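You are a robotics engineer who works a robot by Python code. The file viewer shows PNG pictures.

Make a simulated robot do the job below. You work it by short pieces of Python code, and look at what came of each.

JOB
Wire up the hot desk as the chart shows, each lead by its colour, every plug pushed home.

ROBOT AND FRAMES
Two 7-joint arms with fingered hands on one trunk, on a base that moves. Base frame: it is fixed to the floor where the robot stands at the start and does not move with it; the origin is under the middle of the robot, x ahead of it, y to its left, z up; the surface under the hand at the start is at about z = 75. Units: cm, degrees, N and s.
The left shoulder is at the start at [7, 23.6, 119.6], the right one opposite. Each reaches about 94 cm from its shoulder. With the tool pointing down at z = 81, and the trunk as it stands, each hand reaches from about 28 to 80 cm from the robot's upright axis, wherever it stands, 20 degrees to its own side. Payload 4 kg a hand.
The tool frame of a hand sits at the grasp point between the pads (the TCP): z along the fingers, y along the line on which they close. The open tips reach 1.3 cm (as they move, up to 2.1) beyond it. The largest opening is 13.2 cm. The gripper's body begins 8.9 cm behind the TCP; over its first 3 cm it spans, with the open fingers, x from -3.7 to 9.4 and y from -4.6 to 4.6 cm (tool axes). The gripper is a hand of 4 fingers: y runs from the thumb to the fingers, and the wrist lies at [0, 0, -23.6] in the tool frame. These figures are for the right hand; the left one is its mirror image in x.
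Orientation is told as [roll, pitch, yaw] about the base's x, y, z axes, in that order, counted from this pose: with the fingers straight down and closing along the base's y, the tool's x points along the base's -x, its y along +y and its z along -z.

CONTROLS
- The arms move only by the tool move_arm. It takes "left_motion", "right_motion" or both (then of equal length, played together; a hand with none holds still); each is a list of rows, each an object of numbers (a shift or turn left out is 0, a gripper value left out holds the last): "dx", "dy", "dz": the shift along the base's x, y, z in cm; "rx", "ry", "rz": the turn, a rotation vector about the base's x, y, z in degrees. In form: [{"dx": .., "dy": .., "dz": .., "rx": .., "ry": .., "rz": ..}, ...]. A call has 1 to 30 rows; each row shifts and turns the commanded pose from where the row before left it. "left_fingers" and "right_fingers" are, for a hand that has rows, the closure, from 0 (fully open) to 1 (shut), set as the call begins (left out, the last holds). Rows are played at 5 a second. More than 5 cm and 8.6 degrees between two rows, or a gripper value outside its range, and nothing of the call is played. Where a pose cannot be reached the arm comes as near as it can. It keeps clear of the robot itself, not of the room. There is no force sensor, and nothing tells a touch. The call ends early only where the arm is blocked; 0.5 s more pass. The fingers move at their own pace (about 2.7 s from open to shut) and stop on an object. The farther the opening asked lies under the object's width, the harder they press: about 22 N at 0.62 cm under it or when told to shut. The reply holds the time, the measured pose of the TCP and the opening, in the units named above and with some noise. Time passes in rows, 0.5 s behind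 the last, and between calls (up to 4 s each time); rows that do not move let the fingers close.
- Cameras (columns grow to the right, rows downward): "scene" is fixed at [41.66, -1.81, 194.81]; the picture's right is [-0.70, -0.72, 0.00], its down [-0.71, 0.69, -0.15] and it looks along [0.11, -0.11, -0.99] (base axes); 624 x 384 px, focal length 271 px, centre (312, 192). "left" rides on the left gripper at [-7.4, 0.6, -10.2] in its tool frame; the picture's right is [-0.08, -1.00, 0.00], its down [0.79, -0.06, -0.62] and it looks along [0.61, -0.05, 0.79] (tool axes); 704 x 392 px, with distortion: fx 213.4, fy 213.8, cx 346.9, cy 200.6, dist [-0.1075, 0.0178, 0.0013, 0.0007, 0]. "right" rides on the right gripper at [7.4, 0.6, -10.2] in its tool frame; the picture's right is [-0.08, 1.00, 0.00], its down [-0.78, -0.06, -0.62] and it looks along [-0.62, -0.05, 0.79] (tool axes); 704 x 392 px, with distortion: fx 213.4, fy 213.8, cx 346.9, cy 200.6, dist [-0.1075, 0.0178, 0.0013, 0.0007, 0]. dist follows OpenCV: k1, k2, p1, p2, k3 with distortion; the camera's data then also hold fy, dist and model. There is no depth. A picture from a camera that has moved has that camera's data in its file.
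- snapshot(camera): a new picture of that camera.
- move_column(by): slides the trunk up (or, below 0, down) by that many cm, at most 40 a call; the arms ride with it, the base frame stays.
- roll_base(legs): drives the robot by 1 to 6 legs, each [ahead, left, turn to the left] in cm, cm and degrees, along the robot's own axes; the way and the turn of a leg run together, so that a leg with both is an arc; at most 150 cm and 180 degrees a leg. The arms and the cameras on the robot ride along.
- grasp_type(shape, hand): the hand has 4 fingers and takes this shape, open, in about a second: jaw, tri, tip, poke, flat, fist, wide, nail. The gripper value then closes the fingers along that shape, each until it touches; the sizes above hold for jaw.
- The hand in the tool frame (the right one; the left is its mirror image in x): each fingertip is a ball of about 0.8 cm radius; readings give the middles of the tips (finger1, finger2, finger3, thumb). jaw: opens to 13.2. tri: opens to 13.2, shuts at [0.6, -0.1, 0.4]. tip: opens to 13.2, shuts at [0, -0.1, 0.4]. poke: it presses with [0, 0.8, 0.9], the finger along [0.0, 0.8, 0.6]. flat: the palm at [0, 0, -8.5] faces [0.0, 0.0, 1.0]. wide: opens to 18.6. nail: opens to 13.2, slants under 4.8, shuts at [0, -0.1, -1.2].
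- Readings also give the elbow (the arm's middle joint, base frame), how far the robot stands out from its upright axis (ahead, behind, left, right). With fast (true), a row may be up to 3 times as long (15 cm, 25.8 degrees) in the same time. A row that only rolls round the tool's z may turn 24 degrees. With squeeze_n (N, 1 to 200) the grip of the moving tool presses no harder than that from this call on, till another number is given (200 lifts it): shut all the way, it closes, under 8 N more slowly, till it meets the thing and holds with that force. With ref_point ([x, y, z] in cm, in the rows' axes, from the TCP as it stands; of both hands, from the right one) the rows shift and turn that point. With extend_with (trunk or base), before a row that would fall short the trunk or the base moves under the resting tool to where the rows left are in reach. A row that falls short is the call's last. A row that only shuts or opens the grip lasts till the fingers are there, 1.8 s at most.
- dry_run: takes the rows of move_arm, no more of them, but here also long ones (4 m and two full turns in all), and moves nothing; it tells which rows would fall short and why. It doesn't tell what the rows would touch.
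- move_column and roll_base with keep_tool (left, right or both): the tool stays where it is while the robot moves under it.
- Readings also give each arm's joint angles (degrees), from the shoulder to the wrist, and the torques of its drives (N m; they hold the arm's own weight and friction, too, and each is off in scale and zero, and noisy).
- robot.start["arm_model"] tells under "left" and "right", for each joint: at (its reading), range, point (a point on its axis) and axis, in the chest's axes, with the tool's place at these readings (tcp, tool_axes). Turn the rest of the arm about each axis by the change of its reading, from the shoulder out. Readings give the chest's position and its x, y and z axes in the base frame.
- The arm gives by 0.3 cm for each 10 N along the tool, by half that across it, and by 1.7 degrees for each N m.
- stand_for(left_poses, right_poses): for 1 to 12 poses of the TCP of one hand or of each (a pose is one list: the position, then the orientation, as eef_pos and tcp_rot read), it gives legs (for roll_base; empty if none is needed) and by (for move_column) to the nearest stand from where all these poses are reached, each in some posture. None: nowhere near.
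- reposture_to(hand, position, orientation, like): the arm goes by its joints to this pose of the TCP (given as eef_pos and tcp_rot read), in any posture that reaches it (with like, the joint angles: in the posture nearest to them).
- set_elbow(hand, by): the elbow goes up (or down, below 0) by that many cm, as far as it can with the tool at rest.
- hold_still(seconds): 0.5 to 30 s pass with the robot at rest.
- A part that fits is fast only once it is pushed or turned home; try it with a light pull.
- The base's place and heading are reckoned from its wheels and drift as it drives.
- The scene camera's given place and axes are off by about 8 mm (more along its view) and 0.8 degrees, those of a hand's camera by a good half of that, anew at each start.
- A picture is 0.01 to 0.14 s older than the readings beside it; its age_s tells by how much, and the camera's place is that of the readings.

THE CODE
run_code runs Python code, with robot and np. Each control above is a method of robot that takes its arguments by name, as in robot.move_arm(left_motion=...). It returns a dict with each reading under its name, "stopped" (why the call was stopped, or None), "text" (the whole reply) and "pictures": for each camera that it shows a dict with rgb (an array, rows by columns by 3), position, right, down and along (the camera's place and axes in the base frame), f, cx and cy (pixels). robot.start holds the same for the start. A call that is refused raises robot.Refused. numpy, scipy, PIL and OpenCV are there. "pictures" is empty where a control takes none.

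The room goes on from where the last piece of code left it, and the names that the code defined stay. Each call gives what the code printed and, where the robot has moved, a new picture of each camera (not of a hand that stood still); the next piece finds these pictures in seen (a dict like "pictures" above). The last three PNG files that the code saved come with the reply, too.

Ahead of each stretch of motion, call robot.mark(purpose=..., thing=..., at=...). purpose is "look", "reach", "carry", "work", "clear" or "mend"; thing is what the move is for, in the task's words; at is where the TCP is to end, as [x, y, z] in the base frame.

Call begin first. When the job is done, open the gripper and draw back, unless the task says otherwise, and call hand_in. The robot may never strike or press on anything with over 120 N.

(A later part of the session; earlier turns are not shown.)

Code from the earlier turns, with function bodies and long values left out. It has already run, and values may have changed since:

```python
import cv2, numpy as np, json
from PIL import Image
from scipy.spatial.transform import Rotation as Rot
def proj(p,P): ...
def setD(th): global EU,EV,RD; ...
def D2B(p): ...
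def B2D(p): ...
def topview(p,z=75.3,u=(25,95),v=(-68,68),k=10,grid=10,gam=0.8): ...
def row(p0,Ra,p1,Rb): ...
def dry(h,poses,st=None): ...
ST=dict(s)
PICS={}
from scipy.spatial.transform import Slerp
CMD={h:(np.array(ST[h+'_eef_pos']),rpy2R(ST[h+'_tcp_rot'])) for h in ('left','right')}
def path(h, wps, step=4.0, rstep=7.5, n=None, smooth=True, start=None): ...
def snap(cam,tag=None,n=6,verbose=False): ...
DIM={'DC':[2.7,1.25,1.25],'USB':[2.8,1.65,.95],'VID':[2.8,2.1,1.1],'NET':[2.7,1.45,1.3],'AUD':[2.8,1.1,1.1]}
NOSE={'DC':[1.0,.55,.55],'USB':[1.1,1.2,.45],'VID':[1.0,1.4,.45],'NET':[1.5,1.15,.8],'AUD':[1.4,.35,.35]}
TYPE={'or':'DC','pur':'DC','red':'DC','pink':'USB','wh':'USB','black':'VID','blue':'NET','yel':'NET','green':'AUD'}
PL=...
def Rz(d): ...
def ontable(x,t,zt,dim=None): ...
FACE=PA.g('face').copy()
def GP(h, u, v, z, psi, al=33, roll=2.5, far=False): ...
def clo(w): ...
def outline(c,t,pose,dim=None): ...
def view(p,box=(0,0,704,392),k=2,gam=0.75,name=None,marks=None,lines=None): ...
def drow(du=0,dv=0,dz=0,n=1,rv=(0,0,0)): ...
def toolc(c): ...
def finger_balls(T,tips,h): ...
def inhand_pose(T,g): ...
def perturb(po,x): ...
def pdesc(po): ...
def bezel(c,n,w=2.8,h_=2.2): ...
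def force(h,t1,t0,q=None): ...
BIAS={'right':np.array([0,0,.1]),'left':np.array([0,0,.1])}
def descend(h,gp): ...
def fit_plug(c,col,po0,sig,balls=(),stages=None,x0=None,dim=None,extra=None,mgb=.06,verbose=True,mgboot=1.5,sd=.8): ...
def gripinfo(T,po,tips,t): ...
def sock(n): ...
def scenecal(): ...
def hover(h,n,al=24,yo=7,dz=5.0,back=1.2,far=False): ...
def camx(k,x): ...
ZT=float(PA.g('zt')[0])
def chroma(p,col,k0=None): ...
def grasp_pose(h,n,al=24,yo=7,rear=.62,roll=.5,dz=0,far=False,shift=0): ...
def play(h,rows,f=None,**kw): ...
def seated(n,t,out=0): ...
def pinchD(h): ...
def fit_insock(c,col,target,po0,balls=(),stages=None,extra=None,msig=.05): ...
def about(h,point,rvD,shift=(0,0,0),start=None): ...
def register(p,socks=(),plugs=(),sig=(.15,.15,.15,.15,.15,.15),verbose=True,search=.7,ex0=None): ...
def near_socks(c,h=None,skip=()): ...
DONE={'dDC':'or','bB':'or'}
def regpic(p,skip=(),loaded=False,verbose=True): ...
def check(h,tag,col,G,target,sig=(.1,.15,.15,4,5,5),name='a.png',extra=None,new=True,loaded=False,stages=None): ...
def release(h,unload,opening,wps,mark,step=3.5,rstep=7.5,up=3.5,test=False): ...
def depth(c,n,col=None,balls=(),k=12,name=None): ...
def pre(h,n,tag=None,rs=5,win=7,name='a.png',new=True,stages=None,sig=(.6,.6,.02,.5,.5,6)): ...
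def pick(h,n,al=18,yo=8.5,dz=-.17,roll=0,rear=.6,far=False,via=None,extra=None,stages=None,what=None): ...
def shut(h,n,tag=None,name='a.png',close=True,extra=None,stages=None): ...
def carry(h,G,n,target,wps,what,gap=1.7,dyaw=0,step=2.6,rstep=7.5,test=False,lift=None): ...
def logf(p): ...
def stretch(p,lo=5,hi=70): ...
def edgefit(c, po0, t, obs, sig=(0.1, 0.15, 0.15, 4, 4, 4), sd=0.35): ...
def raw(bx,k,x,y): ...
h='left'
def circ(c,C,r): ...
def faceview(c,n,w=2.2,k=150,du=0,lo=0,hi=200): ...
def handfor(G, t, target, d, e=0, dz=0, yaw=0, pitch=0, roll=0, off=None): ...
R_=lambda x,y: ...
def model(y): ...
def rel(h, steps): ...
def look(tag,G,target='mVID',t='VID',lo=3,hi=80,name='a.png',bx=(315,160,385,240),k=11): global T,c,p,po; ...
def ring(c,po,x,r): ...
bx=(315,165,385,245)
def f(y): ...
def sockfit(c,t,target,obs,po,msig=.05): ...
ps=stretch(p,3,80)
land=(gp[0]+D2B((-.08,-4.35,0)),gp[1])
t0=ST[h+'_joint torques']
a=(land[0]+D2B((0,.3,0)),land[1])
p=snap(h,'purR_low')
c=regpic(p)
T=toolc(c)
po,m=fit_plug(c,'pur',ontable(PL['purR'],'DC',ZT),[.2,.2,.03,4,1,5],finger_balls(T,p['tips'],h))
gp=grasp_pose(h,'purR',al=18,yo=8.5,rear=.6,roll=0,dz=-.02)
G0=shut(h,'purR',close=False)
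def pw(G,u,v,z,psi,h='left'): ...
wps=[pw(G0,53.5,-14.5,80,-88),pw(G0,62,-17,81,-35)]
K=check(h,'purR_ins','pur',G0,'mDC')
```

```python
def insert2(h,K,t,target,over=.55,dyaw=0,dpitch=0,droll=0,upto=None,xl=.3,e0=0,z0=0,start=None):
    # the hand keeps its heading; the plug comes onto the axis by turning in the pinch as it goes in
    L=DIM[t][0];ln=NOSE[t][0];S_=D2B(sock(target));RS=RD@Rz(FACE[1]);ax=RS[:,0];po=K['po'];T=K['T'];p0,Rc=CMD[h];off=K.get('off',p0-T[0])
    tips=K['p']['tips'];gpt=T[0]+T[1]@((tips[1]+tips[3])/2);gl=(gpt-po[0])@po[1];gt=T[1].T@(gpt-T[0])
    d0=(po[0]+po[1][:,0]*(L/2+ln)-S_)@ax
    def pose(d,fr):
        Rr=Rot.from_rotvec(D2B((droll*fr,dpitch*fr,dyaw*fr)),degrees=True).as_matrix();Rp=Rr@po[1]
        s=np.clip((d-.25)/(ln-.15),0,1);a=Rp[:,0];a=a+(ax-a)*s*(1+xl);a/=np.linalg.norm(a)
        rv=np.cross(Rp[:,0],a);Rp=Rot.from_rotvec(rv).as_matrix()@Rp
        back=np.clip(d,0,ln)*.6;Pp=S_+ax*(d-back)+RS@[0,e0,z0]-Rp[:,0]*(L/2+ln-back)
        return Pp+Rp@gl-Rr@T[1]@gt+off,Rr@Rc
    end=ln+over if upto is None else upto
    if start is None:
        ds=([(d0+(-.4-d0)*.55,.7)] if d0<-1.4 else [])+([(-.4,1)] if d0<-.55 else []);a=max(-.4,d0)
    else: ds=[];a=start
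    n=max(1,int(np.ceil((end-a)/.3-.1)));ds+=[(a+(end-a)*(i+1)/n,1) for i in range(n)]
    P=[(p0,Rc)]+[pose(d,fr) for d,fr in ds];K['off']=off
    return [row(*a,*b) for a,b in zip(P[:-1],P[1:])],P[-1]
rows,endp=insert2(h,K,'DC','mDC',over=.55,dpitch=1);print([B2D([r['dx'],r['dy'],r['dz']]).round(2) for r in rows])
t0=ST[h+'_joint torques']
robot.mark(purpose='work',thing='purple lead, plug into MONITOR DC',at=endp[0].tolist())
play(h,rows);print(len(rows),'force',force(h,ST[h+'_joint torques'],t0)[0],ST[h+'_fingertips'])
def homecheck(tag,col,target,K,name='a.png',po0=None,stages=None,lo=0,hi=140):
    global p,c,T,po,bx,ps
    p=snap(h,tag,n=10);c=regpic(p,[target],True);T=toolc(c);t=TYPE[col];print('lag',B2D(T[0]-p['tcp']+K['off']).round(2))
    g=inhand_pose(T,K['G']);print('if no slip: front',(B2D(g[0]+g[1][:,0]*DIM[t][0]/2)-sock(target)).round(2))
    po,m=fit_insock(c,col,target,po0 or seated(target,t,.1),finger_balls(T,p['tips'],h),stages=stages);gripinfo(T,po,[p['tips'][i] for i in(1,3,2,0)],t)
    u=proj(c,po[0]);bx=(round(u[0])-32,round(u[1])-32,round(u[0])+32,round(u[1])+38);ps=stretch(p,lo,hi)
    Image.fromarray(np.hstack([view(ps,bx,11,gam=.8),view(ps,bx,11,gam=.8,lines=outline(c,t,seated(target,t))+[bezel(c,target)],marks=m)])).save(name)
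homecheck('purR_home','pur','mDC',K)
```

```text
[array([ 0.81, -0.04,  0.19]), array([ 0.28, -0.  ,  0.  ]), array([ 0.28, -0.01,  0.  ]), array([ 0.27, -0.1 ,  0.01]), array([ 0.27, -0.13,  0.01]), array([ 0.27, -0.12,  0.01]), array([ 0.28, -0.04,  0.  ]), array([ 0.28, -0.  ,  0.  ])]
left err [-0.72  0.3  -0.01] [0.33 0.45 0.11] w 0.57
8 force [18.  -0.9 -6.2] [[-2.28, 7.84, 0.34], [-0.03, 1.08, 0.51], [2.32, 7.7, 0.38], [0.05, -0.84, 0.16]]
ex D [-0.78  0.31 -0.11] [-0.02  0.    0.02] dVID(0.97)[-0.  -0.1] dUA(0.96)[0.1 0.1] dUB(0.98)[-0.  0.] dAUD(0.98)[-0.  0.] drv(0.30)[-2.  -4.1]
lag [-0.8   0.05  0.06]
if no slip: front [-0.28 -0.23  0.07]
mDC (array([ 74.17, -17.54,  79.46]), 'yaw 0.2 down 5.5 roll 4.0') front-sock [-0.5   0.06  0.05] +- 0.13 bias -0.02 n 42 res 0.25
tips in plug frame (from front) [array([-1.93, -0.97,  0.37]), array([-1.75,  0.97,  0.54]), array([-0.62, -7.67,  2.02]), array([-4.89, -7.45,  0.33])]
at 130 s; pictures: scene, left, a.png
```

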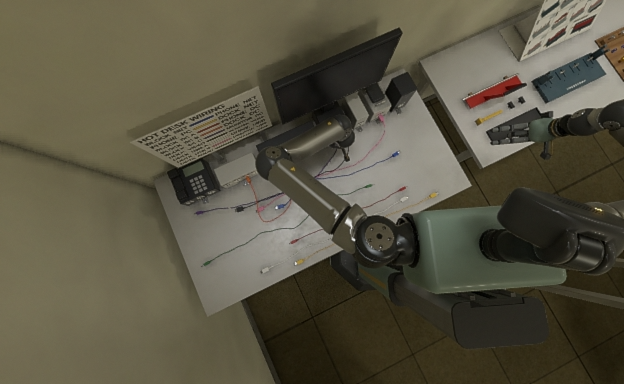

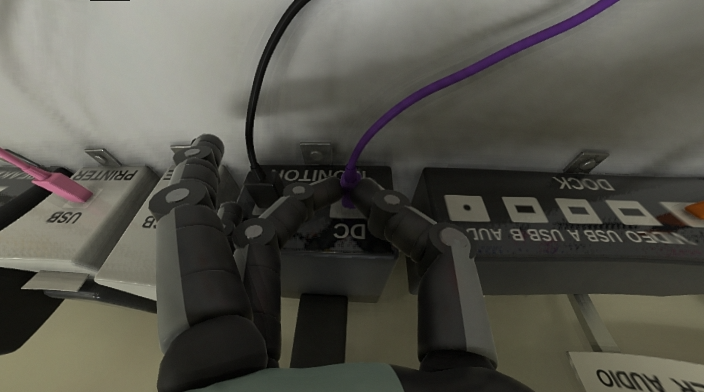

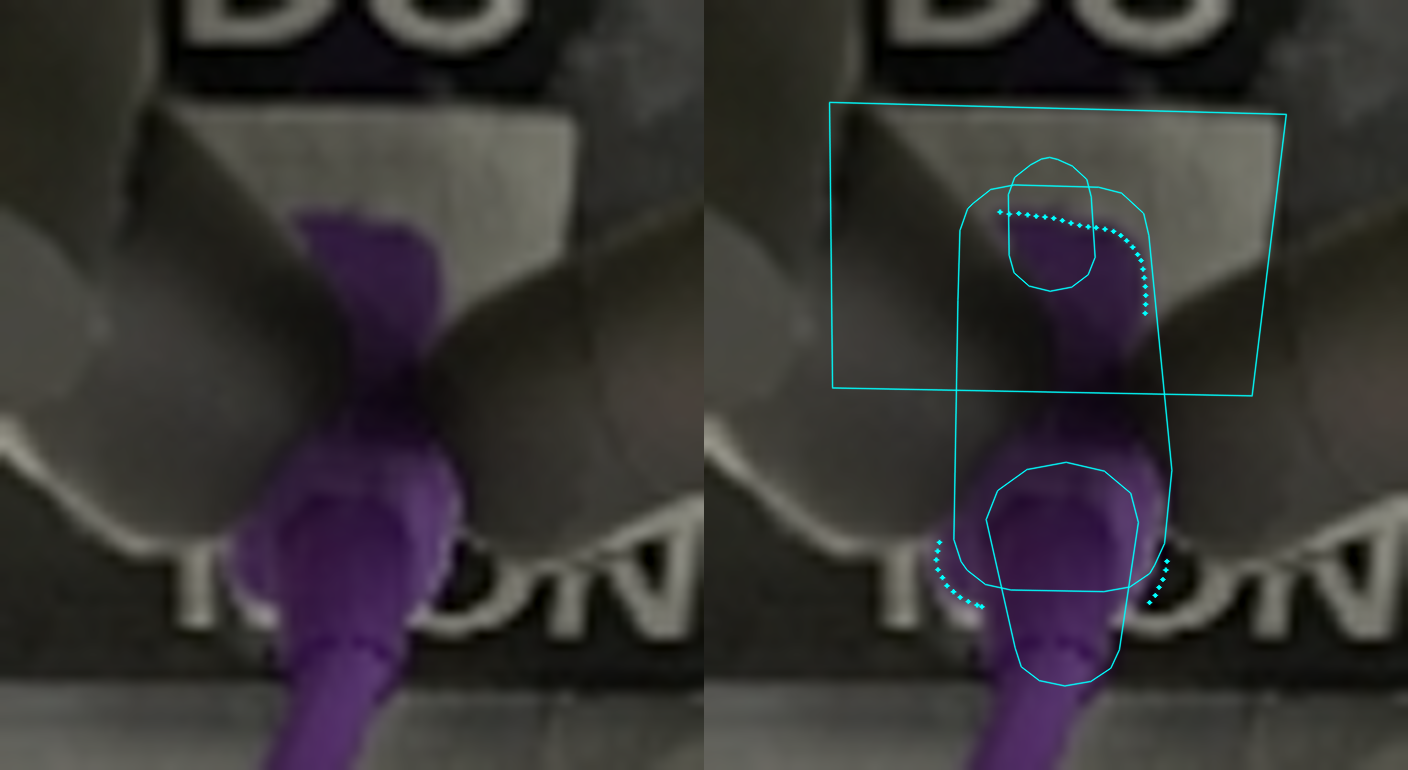

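```python
for r0 in(15,30):
    po0=perturb(seated('mDC','DC',.4),np.array([0,0,0,r0,0,0]));po,m=fit_insock(c,'pur','mDC',po0,finger_balls(T,p['tips'],h),stages=[(chroma(c,'pur'),r_,-1,2) for r_ in(3,2,1.5,1.2)]);gripinfo(T,po,[p['tips'][i] for i in(1,3,2,0)],'DC')
print([B2D(T[0]+T[1]@x).round(2) for x in p['tips']])
Image.fromarray(np.hstack([view(ps,bx,11,gam=.6),view(ps,bx,11,gam=.6,lines=outline(c,'DC',po)+[bezel(c,'mDC')],marks=m)])).save('a.png')
ims=[]
for k_,n in[('orL_half','dDC'),('orL_home','dDC'),('orL_home2','dDC'),('orL_h3','dDC'),('orL_h4','dDC'),('orR_home','bB')]:
    q=PICS[k_];ims.append(view(q,(315,160,385,235),7,gam=.6));print(k_,B2D(q['tcp']).round(2),B2D(q['meas'][0]-q['tcp']).round(2),q['w'])
for k_ in['orL_ins','orL_pull','orL_pull2','orR_ins']:print(k_,B2D(PICS[k_]['tcp']).round(2),B2D(PICS[k_]['meas'][0]-PICS[k_]['tcp']).round(2))
Image.fromarray(np.vstack([np.hstack(ims[:3]),np.hstack(ims[3:])])).save('b.png')
```

```text
mDC (array([ 74.22, -17.55,  79.4 ]), 'yaw 0.7 down 3.8 roll 11.4') front-sock [-0.45  0.07  0.03] +- 0.12 bias 0.04 n 40 res 0.18
tips in plug frame (from front) [array([-1.99, -0.89,  0.56]), array([-1.78,  1.05,  0.47]), array([-0.71, -7.34,  3.03]), array([-5.03, -7.27,  1.44])]
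mDC (array([ 74.2 , -17.6 ,  79.38]), 'yaw -0.3 down 3.0 roll 25.6') front-sock [-0.48  0.    0.02] +- 0.14 bias 0.07 n 34 res 0.21
tips in plug frame (from front) [array([-1.94, -0.68,  0.78]), array([-1.76,  1.18,  0.21]), array([-0.52, -6.32,  4.72]), array([-4.87, -6.68,  3.26])]
[array([ 70.58, -25.01,  79.62]), array([ 73.55, -18.54,  79.82]), array([ 74.99, -25.34,  80.87]), array([ 73.76, -16.62,  80.1 ])]
orL_half [73.55  8.45 80.03] [-0.19 -0.03  0.09] 0.8
orL_home [74.55  8.45 80.03] [-0.48  0.02 -0.02] 0.85
orL_home2 [74.83  8.45 80.03] [-0.73  0.03 -0.02] 0.86
orL_h3 [74.6   8.45 80.03] [-0.47  0.04  0.  ] 0.83
orL_h4 [74.3   8.45 80.03] [-0.19  0.04 -0.02] 0.87
orR_home [74.98 24.7  80.03] [-0.27  0.03  0.15] 0.86
orL_ins [71.35  8.38 80.09] [ 0.07 -0.01  0.21]
orL_pull [73.98  8.45 80.03] [-0.05  0.15  0.2 ]
orL_pull2 [73.8   8.45 80.03] [ 0.07 -0.01  0.09]
orR_ins [71.87 24.85 80.05] [ 0.06 -0.05  0.12]
at 130 s; pictures: a.png, b.png
```

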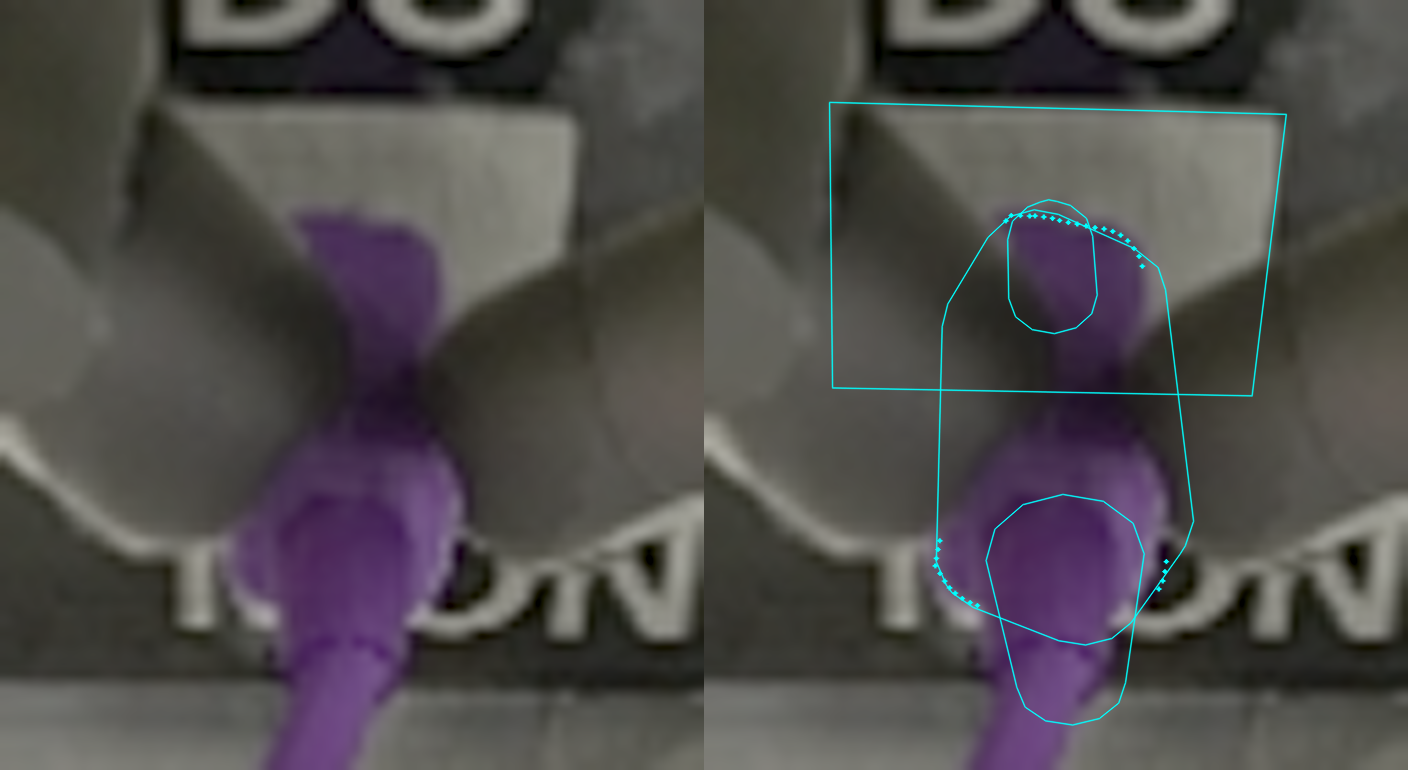

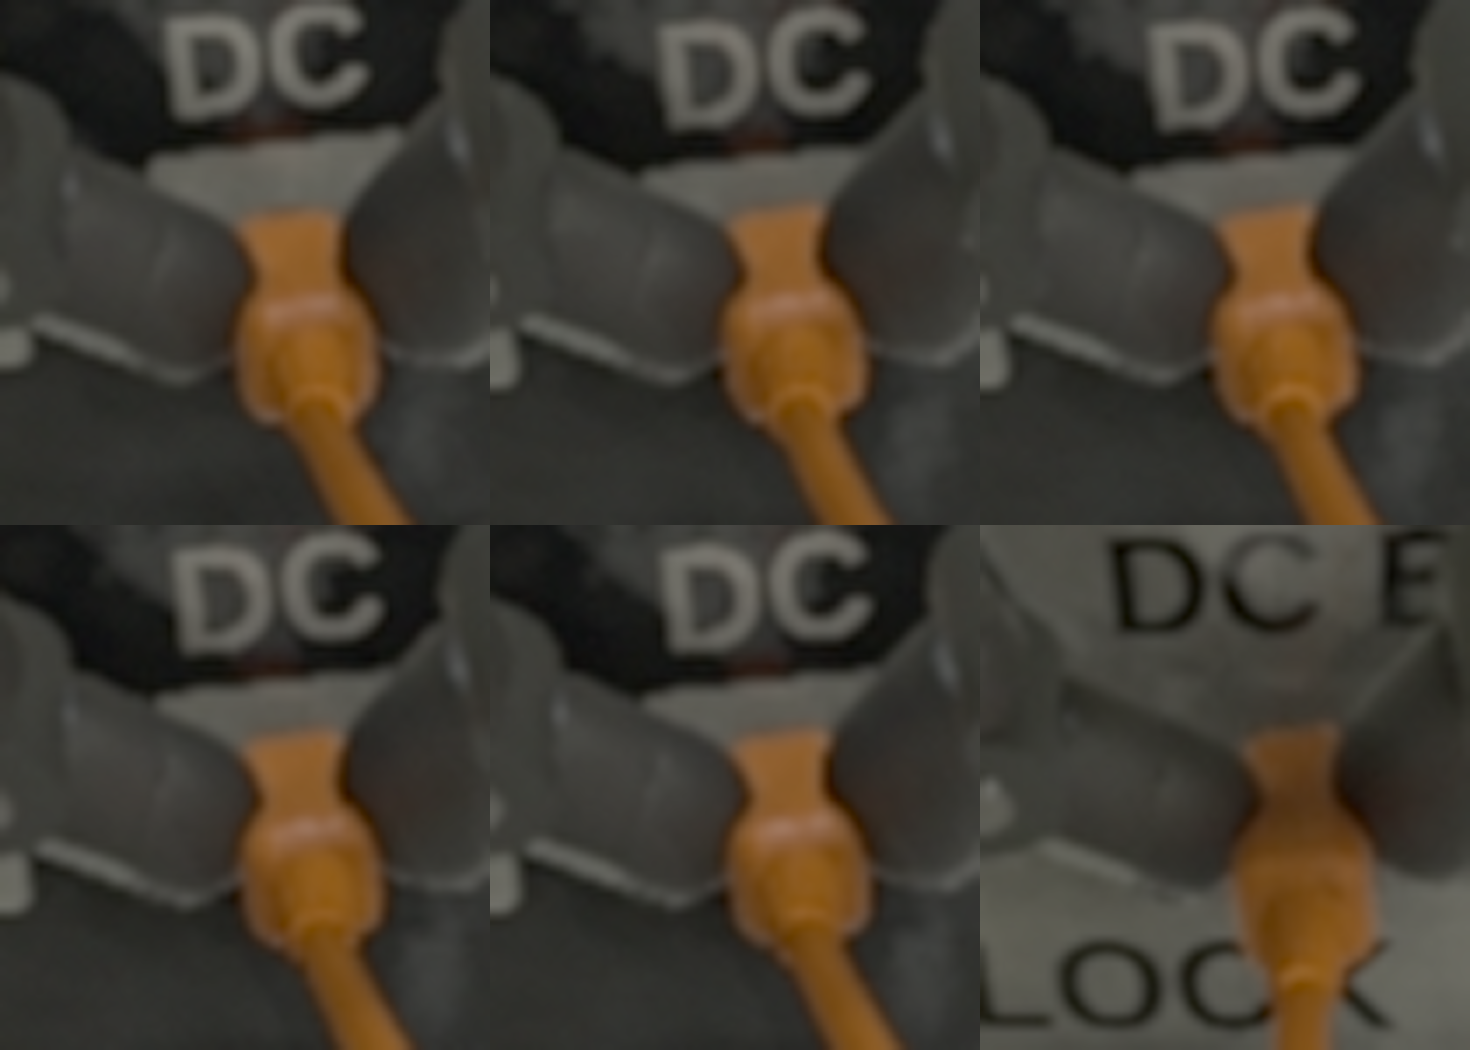

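```python
S_=sock('mDC');off=K['off']
tgt=GP(h,S_[0]-.45-2.55+.2,S_[1]+.22,S_[2]-.15,-4,18,0);tgt=(tgt[0]+off,tgt[1]);print(B2D(tgt[0]-CMD[h][0]).round(2),np.degrees(Rot.from_matrix(tgt[1]@CMD[h][1].T).magnitude()))
robot.mark(purpose='mend',thing='purple lead, take the plug lower to press it home',at=tgt[0].tolist())
play(h,drow(du=-.7,dv=.15))
play(h,drow(n=1)+path(h,[tgt],n=2),clo(2.1));print(ST[h+'_fingertips'])
p=snap(h,'purR_re',n=10);c=regpic(p,['mDC']);T=toolc(c);print('lag',B2D(T[0]-p['tcp']+off).round(2))
po,m=fit_insock(c,'pur','mDC',perturb(seated('mDC','DC',.4),np.array([0,.15,0,10,0,-4])),finger_balls(T,p['tips'],h));gripinfo(T,po,[p['tips'][i] for i in(1,3)],'DC')
ps=stretch(p,0,140);Image.fromarray(np.hstack([view(ps,bx,11,gam=.6),view(ps,bx,11,gam=.6,lines=outline(c,'DC',po)+[bezel(c,'mDC')],marks=m)])).save('a.png')
```

```text
[-1.36  0.11 -0.64] 4.014601805014054
left err [-0.08  0.23  0.1 ] [ 0.26 -0.15  0.31] w 0.57
left err [-0.01  0.3   0.  ] [ 0.27 -0.22  0.19] w 2.25
[[-2.31, 9.81, -0.84], [0.04, 1.93, 0.48], [2.32, 9.89, -0.9], [0.01, -2.08, 0.41]]
ex D [-0.01  0.21 -0.09] [-0.06  0.03  0.01] dVID(0.97)[-0.1 -0.1] dUA(0.97)[0.1 0. ] dUB(0.98)[0.1 0. ] dAUD(0.98)[ 0. -0.] drv(0.34)[-2.7  4. ]
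lag [-0.03 -0.05  0.08]
mDC (array([ 74.32, -17.45,  79.3 ]), 'yaw -3.1 down 0.9 roll 6.1') front-sock [-0.35  0.08 -0.01] +- 0.1 bias 0.44 n 104 res 0.11
tips in plug frame (from front) [array([-2.47, -1.97,  0.09]), array([-2.46,  2.02, -0.26])]
at 132 s; pictures: scene, left, a.png
```

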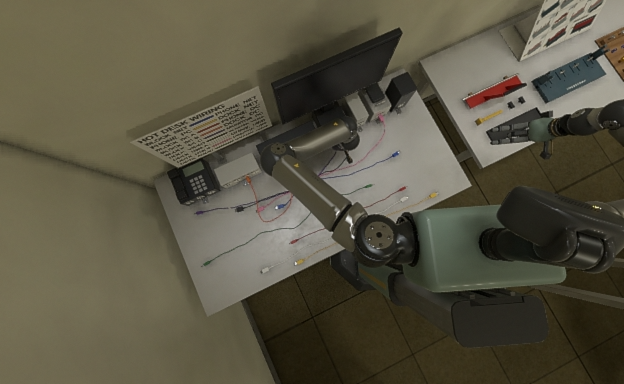

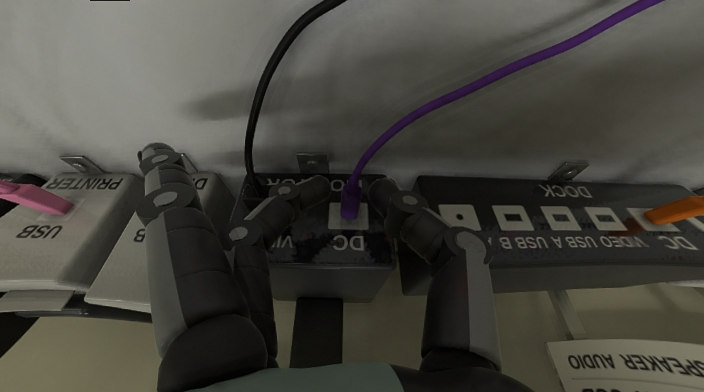

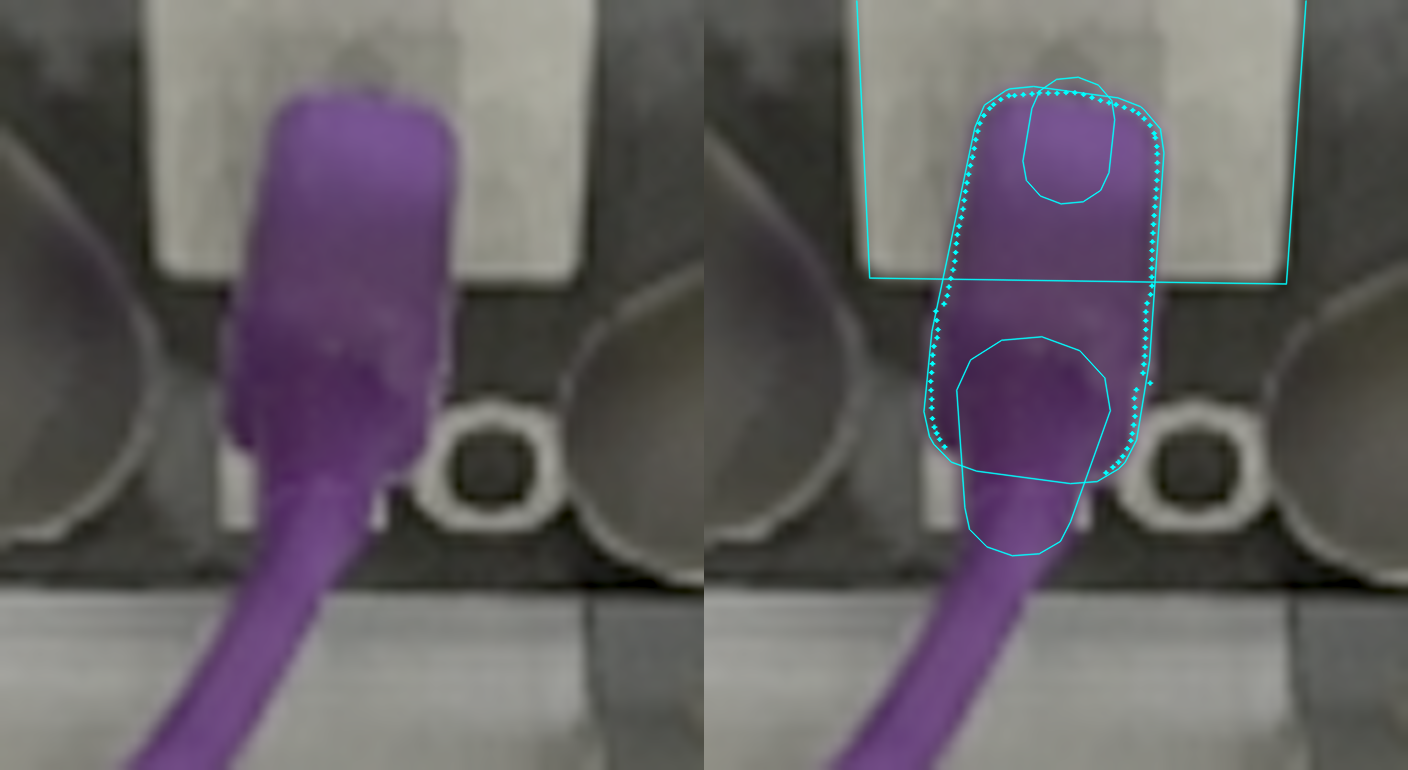

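```python
robot.mark(purpose='work',thing='purple lead, push the plug home in MONITOR DC',at=(CMD[h][0]+D2B((1.1,-.12,0))).tolist())
play(h,drow(du=.15)+drow(n=1),1.0);print(ST[h+'_fingertips']);t0=ST[h+'_joint torques']
play(h,rel(h,[(.2,-.08,0),(.45,-.12,0),(.7,-.12,0),(.95,-.12,0)]));print('force',force(h,ST[h+'_joint torques'],t0)[0],ST[h+'_fingertips'])
homecheck('purR_home2','pur','mDC',K)
```

```text
left err [-0.03  0.4  -0.09] [ 0.18 -0.21 -0.14] w 0.81
[[-2.31, 9.81, -0.84], [0.05, 1.32, 0.63], [2.3, 10.15, -1.26], [0.01, -1.32, 0.41]]
left err [-0.3   0.3  -0.11] [ 0.48  0.07 -0.05] w 0.97
force [12.3  0.  -1.5] [[-2.37, 8.03, 0.33], [0.01, 1.1, 0.37], [2.23, 8.72, 0.05], [0.06, -1.2, 0.3]]
ex D [-0.45  0.36 -0.18] [-0.04 -0.    0.02] dVID(0.97)[-0. -0.] dUA(0.97)[-0.  -0.1] dUB(0.98)[0.1 0.1] dAUD(0.98)[-0.  0.] drv(0.36)[ 1.  -4.7]
lag [-0.47  0.1  -0.01]
if no slip: front [-0.17 -0.05 -0.6 ]
mDC (array([ 74.69, -17.56,  79.25]), 'yaw -0.4 down -0.9 roll 5.0') front-sock [ 0.02  0.03 -0.02] +- 0.09 bias 0.49 n 61 res 0.12
tips in plug frame (from front) [array([-2.29, -0.94,  0.05]), array([-2.11,  1.35, -0.05]), array([-0.74, -8.58,  1.61]), array([-5.01, -7.74, -0.07])]
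at 134 s; pictures: scene, left, a.png
```

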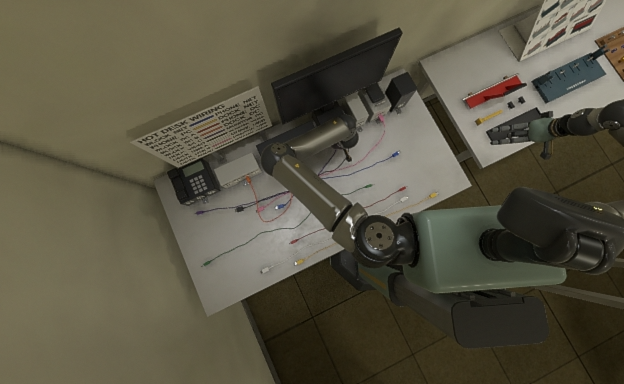

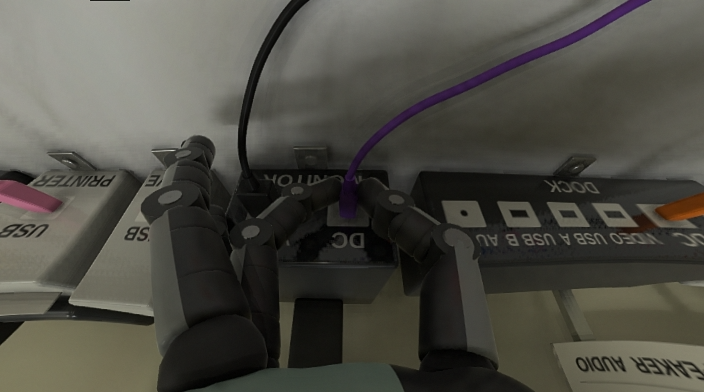

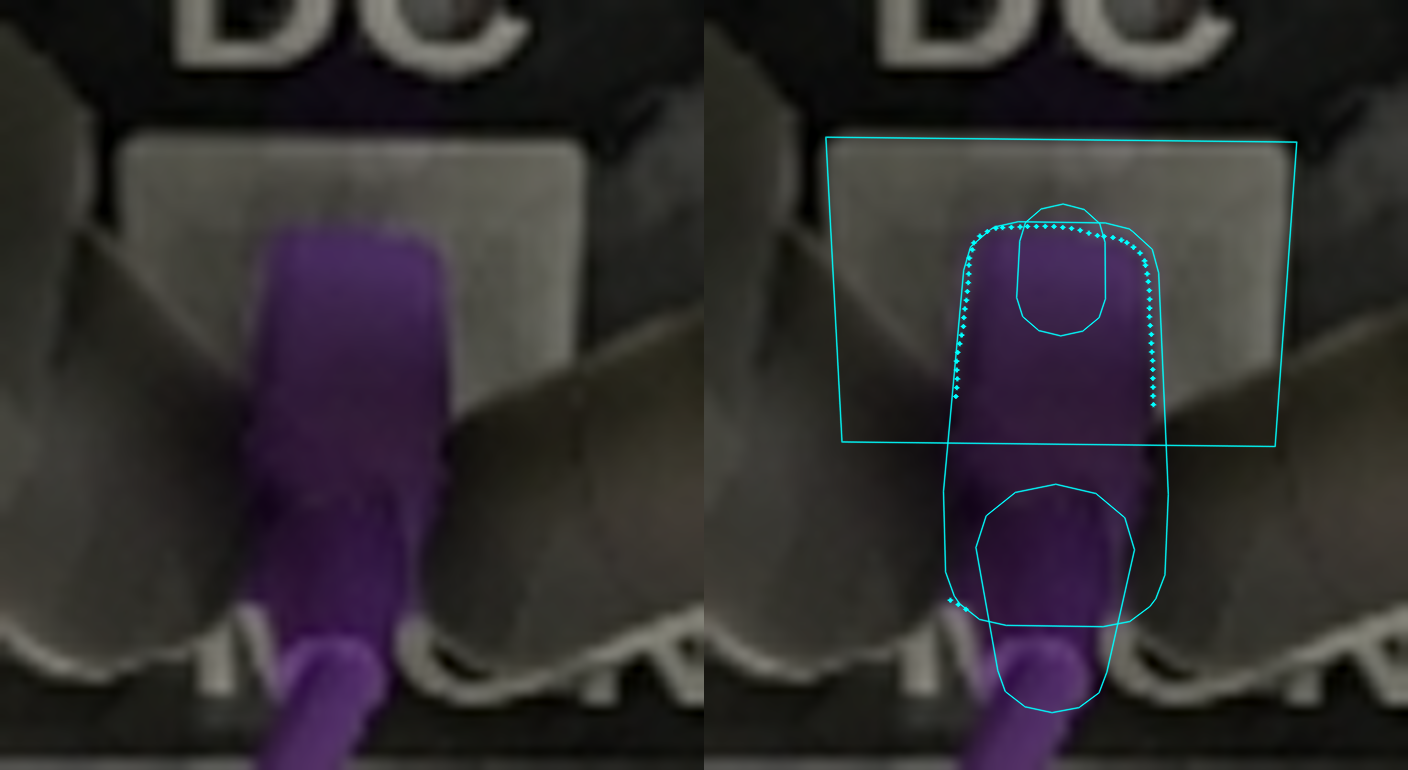

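```python
DONE['mDC']='pur'
def scene(tag=None,name='a.png',u=(27,80),v=(-62,66),k=12,n=12):
    q=snap('scene',tag,n=n);q=dict(q);q['position']=q['position']+D2B((.8,-2.3,0))
    Image.fromarray(topview(q,z=75.4,u=u,v=v,k=k,grid=5)).save(name);return q
sq=scene('sc6')
```

```text
at 134 s; pictures: a.png
```

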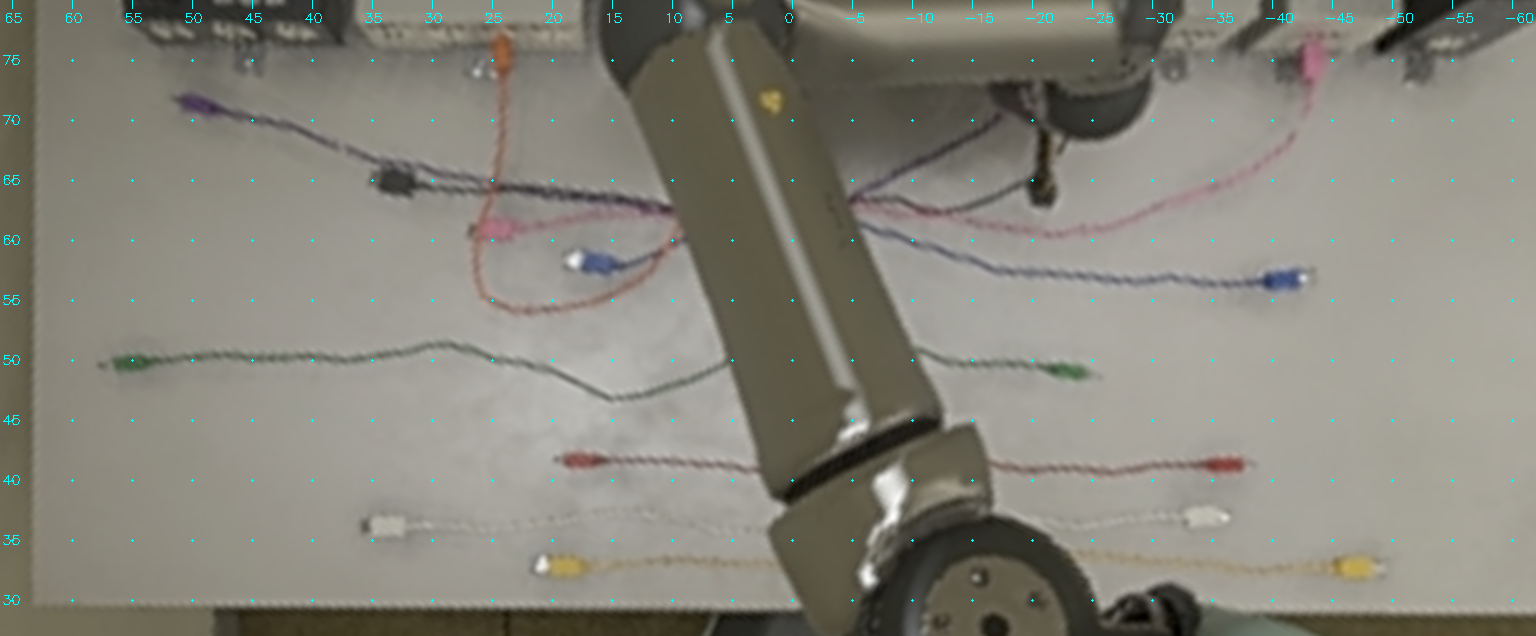

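```python
PL['blueR']=[56.9,-40.6,-86];PL['greenR']=[49.3,-22.8,-97];PL['blackL']=[64.9,32.9,85];PL['pinkL']=[61,24.5,95];PL['purL']=[71.3,49.3,76];PL['blueL']=[58.1,16.2,80]
hv=hover(h,'blueR',al=18,yo=4,dz=4.5,back=1.2)
mid=(0.5*(hv[0]+CMD[h][0])+[0,0,3.5],Slerp([0,1],Rot.from_matrix([CMD[h][1],hv[1]]))(.5).as_matrix())
release(h,.42,2.6,[mid,hv],None,test=True)
release(h,.42,2.6,[mid,hv],dict(purpose='reach',thing='blue lead, plug for PHONE NET',at=hv[0].tolist()))
c=pre(h,'blueR',rs=10,win=8);sq=scene('sc7','b.png')
```

```text
every row is in reach
left fingertips at the last pose, as now bent (base frame): [[35.2, -50.1, 80.3], [41.1, -54.3, 80.6], [33.3, -54.0, 82.1], [43.3, -55.0, 80.6]]
left err [ 0.07  0.29 -0.08] [ 0.37 -0.23  0.02] w 0.96
left err [0.08 0.39 0.11] [-0.31 -0.32  0.39] w 2.71
left D [ 56.86 -38.19  80.87] rpy [2.3, 18.3, 72.9] w 2.71 q [75.6, 26.0, -107.5, 107.9, -51.3, -20.5, 6.3] el [ 66.  -3. 120.]
ex D [0.05 0.13 0.03] [0. 0. 0.] spk(0.52)[-2.5 -0.5]
bias [0.1  0.12 0.16]
plug x [ 0.05  0.02 -0.   -0.05 -0.01  0.98  0.23] +- [0.03 0.01 0.02 0.48 0.48 0.53 0.08] n 108 res 0.09
blueR [ 57.01 -41.16 -85.02]
at 139 s; pictures: scene, left, a.png, b.png
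```

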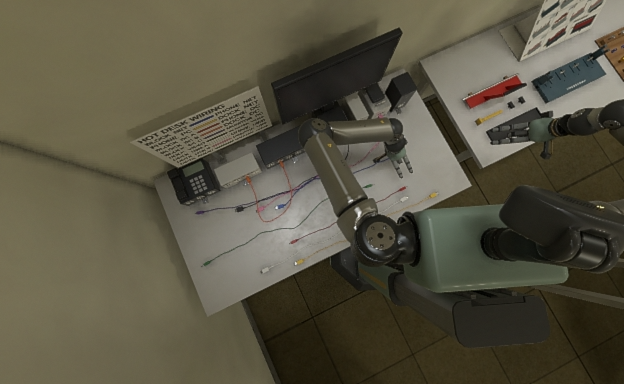

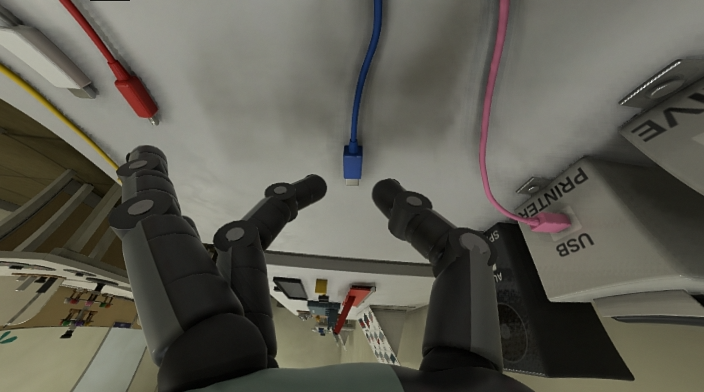

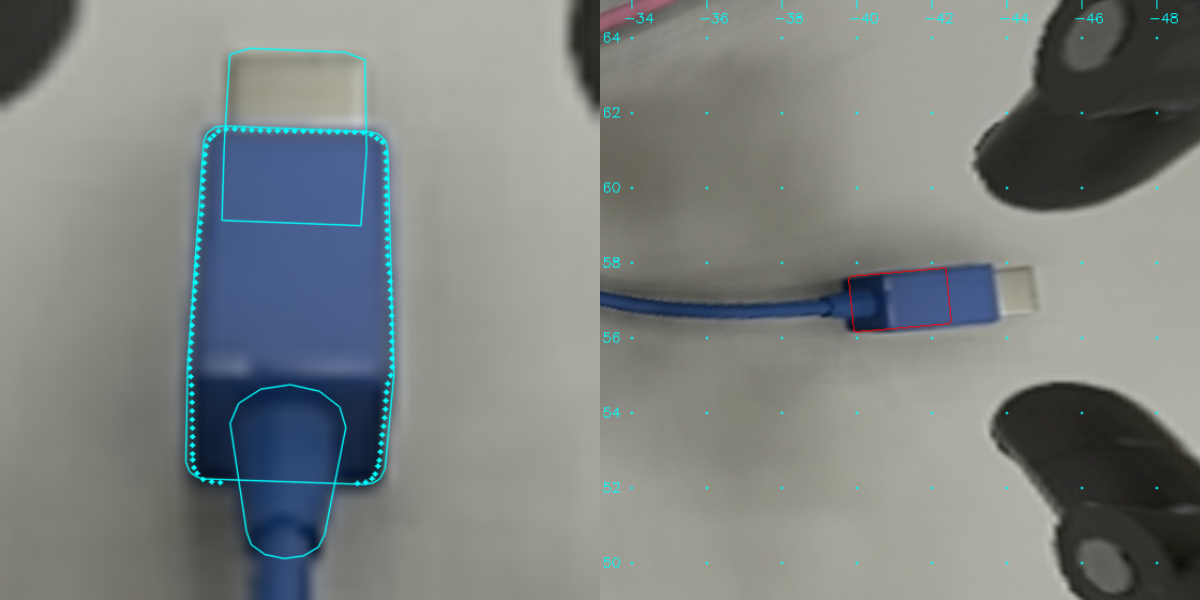

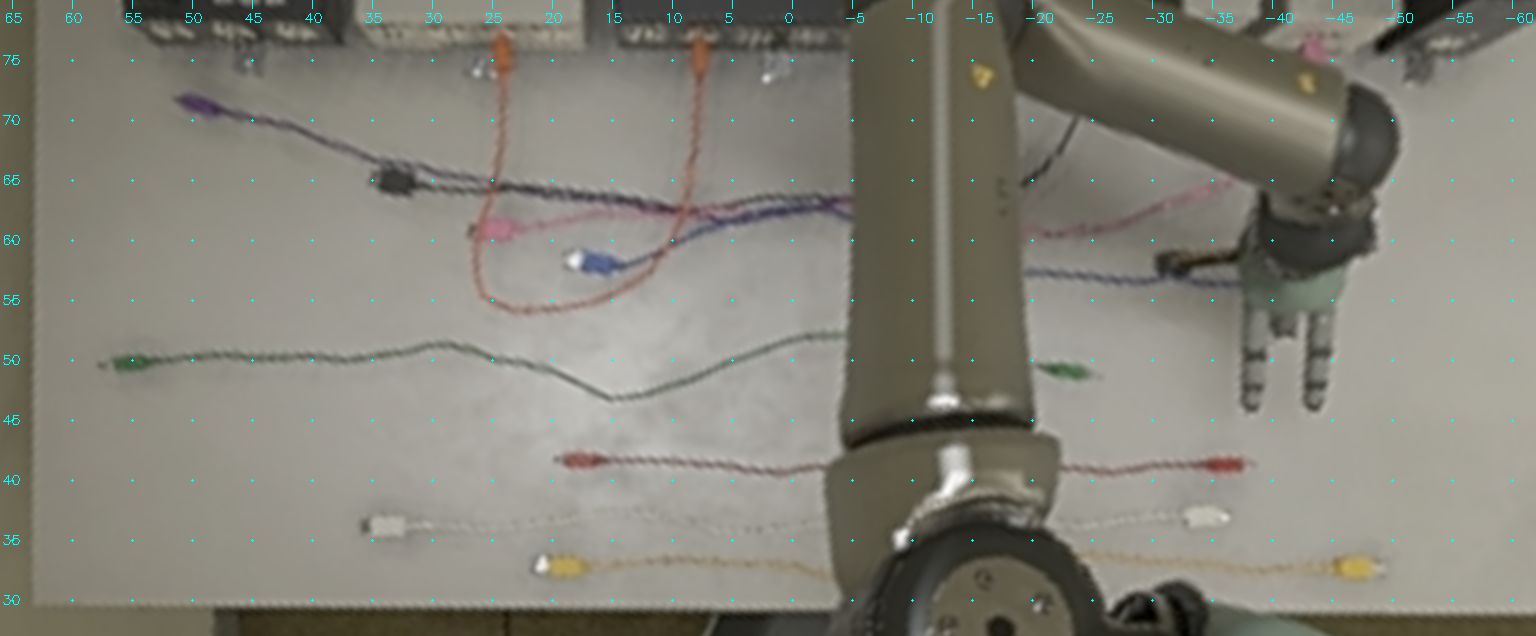

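```python
def pick(h,n,al=18,yo=3,dz=-.04,roll=0,rear=.38,far=False,via=None,extra=None,stages=None,what=None,shift=0):
    gp=grasp_pose(h,n,al=al,yo=yo,dz=dz,roll=roll,rear=rear,far=far,shift=shift);t_=ST[h+'_joint torques']
    robot.mark(purpose='reach',thing=what,at=gp[0].tolist())
    play(h,via(gp) if via else descend(h,gp));print('force',force(h,ST[h+'_joint torques'],t_)[0])
    play(h,drow(n=1),1.0);print(ST[h+'_fingertips'],'force',force(h,ST[h+'_joint torques'],t_)[0])
    PICS[n+'_shut']=snap(h,n=10)
    return shut(h,n,close=False,extra=extra,stages=stages)
BIAS[h]=D2B((.1,.08,.12))
G0=pick(h,'blueR',what='blue lead, plug for PHONE NET')
```

```text
left err [0.   0.13 0.18] [-0.1  -0.1   0.15] w 2.76
force [ 0.8 -1.9 -6.6]
left err [0.21 0.24 0.28] [-0.18 -0.48  0.27] w 1.6
[[-2.33, 10.17, -1.21], [-0.03, 1.53, 0.45], [2.36, 10.25, -1.18], [0.03, -1.81, 0.2]] force [-1.8 -0.5 -4.3]
ex D [-0.06  0.09  0.16] [ 0.    0.   -0.01] spk(0.99)[-0.  0.]
lag [-0.06  0.09  0.16]
plug x [-0.1  -0.15 -0.16  0.59 -1.84 -0.25 -0.12] +- [0.06 0.01 0.04 1.13 1.02 0.49 0.11] n 117 res 0.08
(array([ 56.84, -41.07,  75.59]), 'yaw -85.3 down -1.8 roll 0.6') half height 0.64
tips in plug frame (from front) [array([-2.3 , -1.42,  0.55]), array([-2.17,  1.92,  0.8 ]), array([-0.35, -7.69,  1.25]), array([-4.76, -7.51, -0.05])]
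at 141 s; pictures: scene, left, a.png
```

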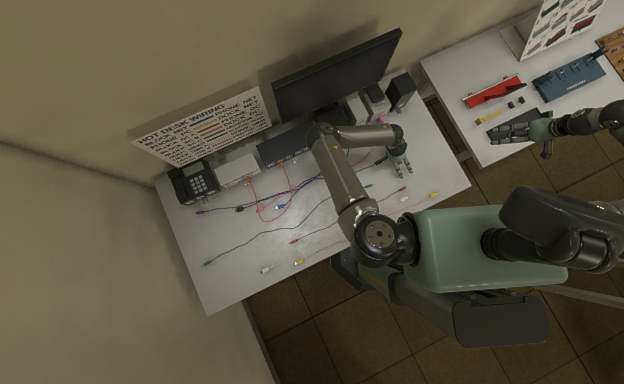

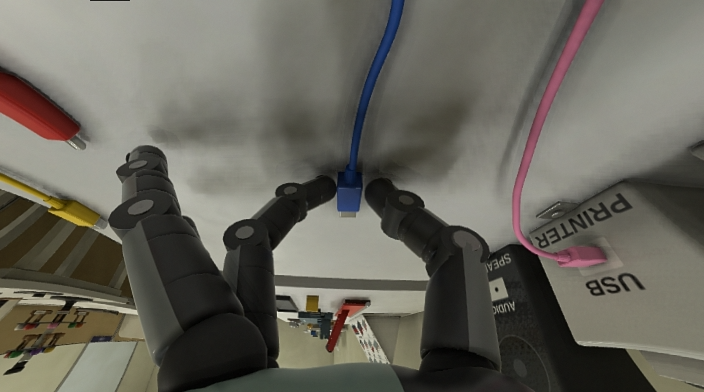

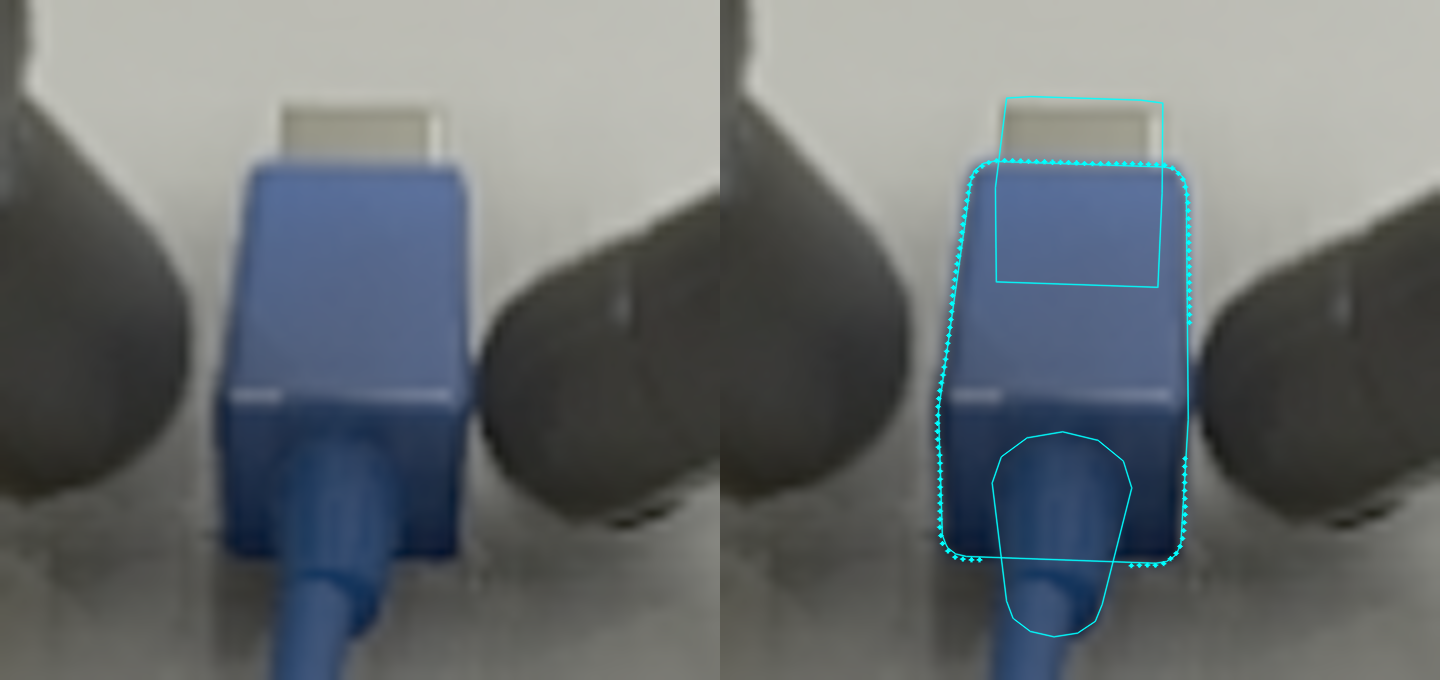

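```python
print([B2D(toolc(regpic(PICS['blueR_shut'],loaded=True,verbose=False))[0]+CMD[h][1]@x).round(2) for x in PICS['blueR_shut']['tips']])
play(h,drow(dz=.13)+drow(n=2),1.0);print(ST[h+'_fingertips'])
PICS['blueR_shut']=snap(h,n=10);G0=shut(h,'blueR',close=False)
```

```text
[array([ 46.61, -37.76,  76.97]), array([ 55.34, -40.16,  76.1 ]), array([ 46.68, -42.23,  78.39]), array([ 58.67, -40.03,  76.36])]
left err [0.12 0.34 0.07] [-0.09 -0.38  0.14] w 1.31
[[-2.3, 8.83, -0.1], [-0.01, 1.06, 0.3], [2.25, 8.74, -0.08], [0.02, -1.49, 0.33]]
ex D [-0.07  0.07 -0.01] [ 0.01  0.01 -0.01] spk(0.99)[-0. -0.]
lag [-0.07  0.07 -0.01]
plug x [-0.08 -0.12 -0.12  1.71 -1.74 -1.57 -0.14] +- [0.06 0.01 0.04 1.62 1.14 0.75 0.13] n 80 res 0.1
(array([ 56.94, -41.08,  75.63]), 'yaw -86.6 down -1.7 roll 1.7') half height 0.64
tips in plug frame (from front) [array([-2.29, -1.06,  0.63]), array([-2.19,  1.49,  0.54]), array([-0.19, -7.75,  1.35]), array([-4.6 , -7.69,  0.05])]
at 143 s; pictures: scene, a.png
```

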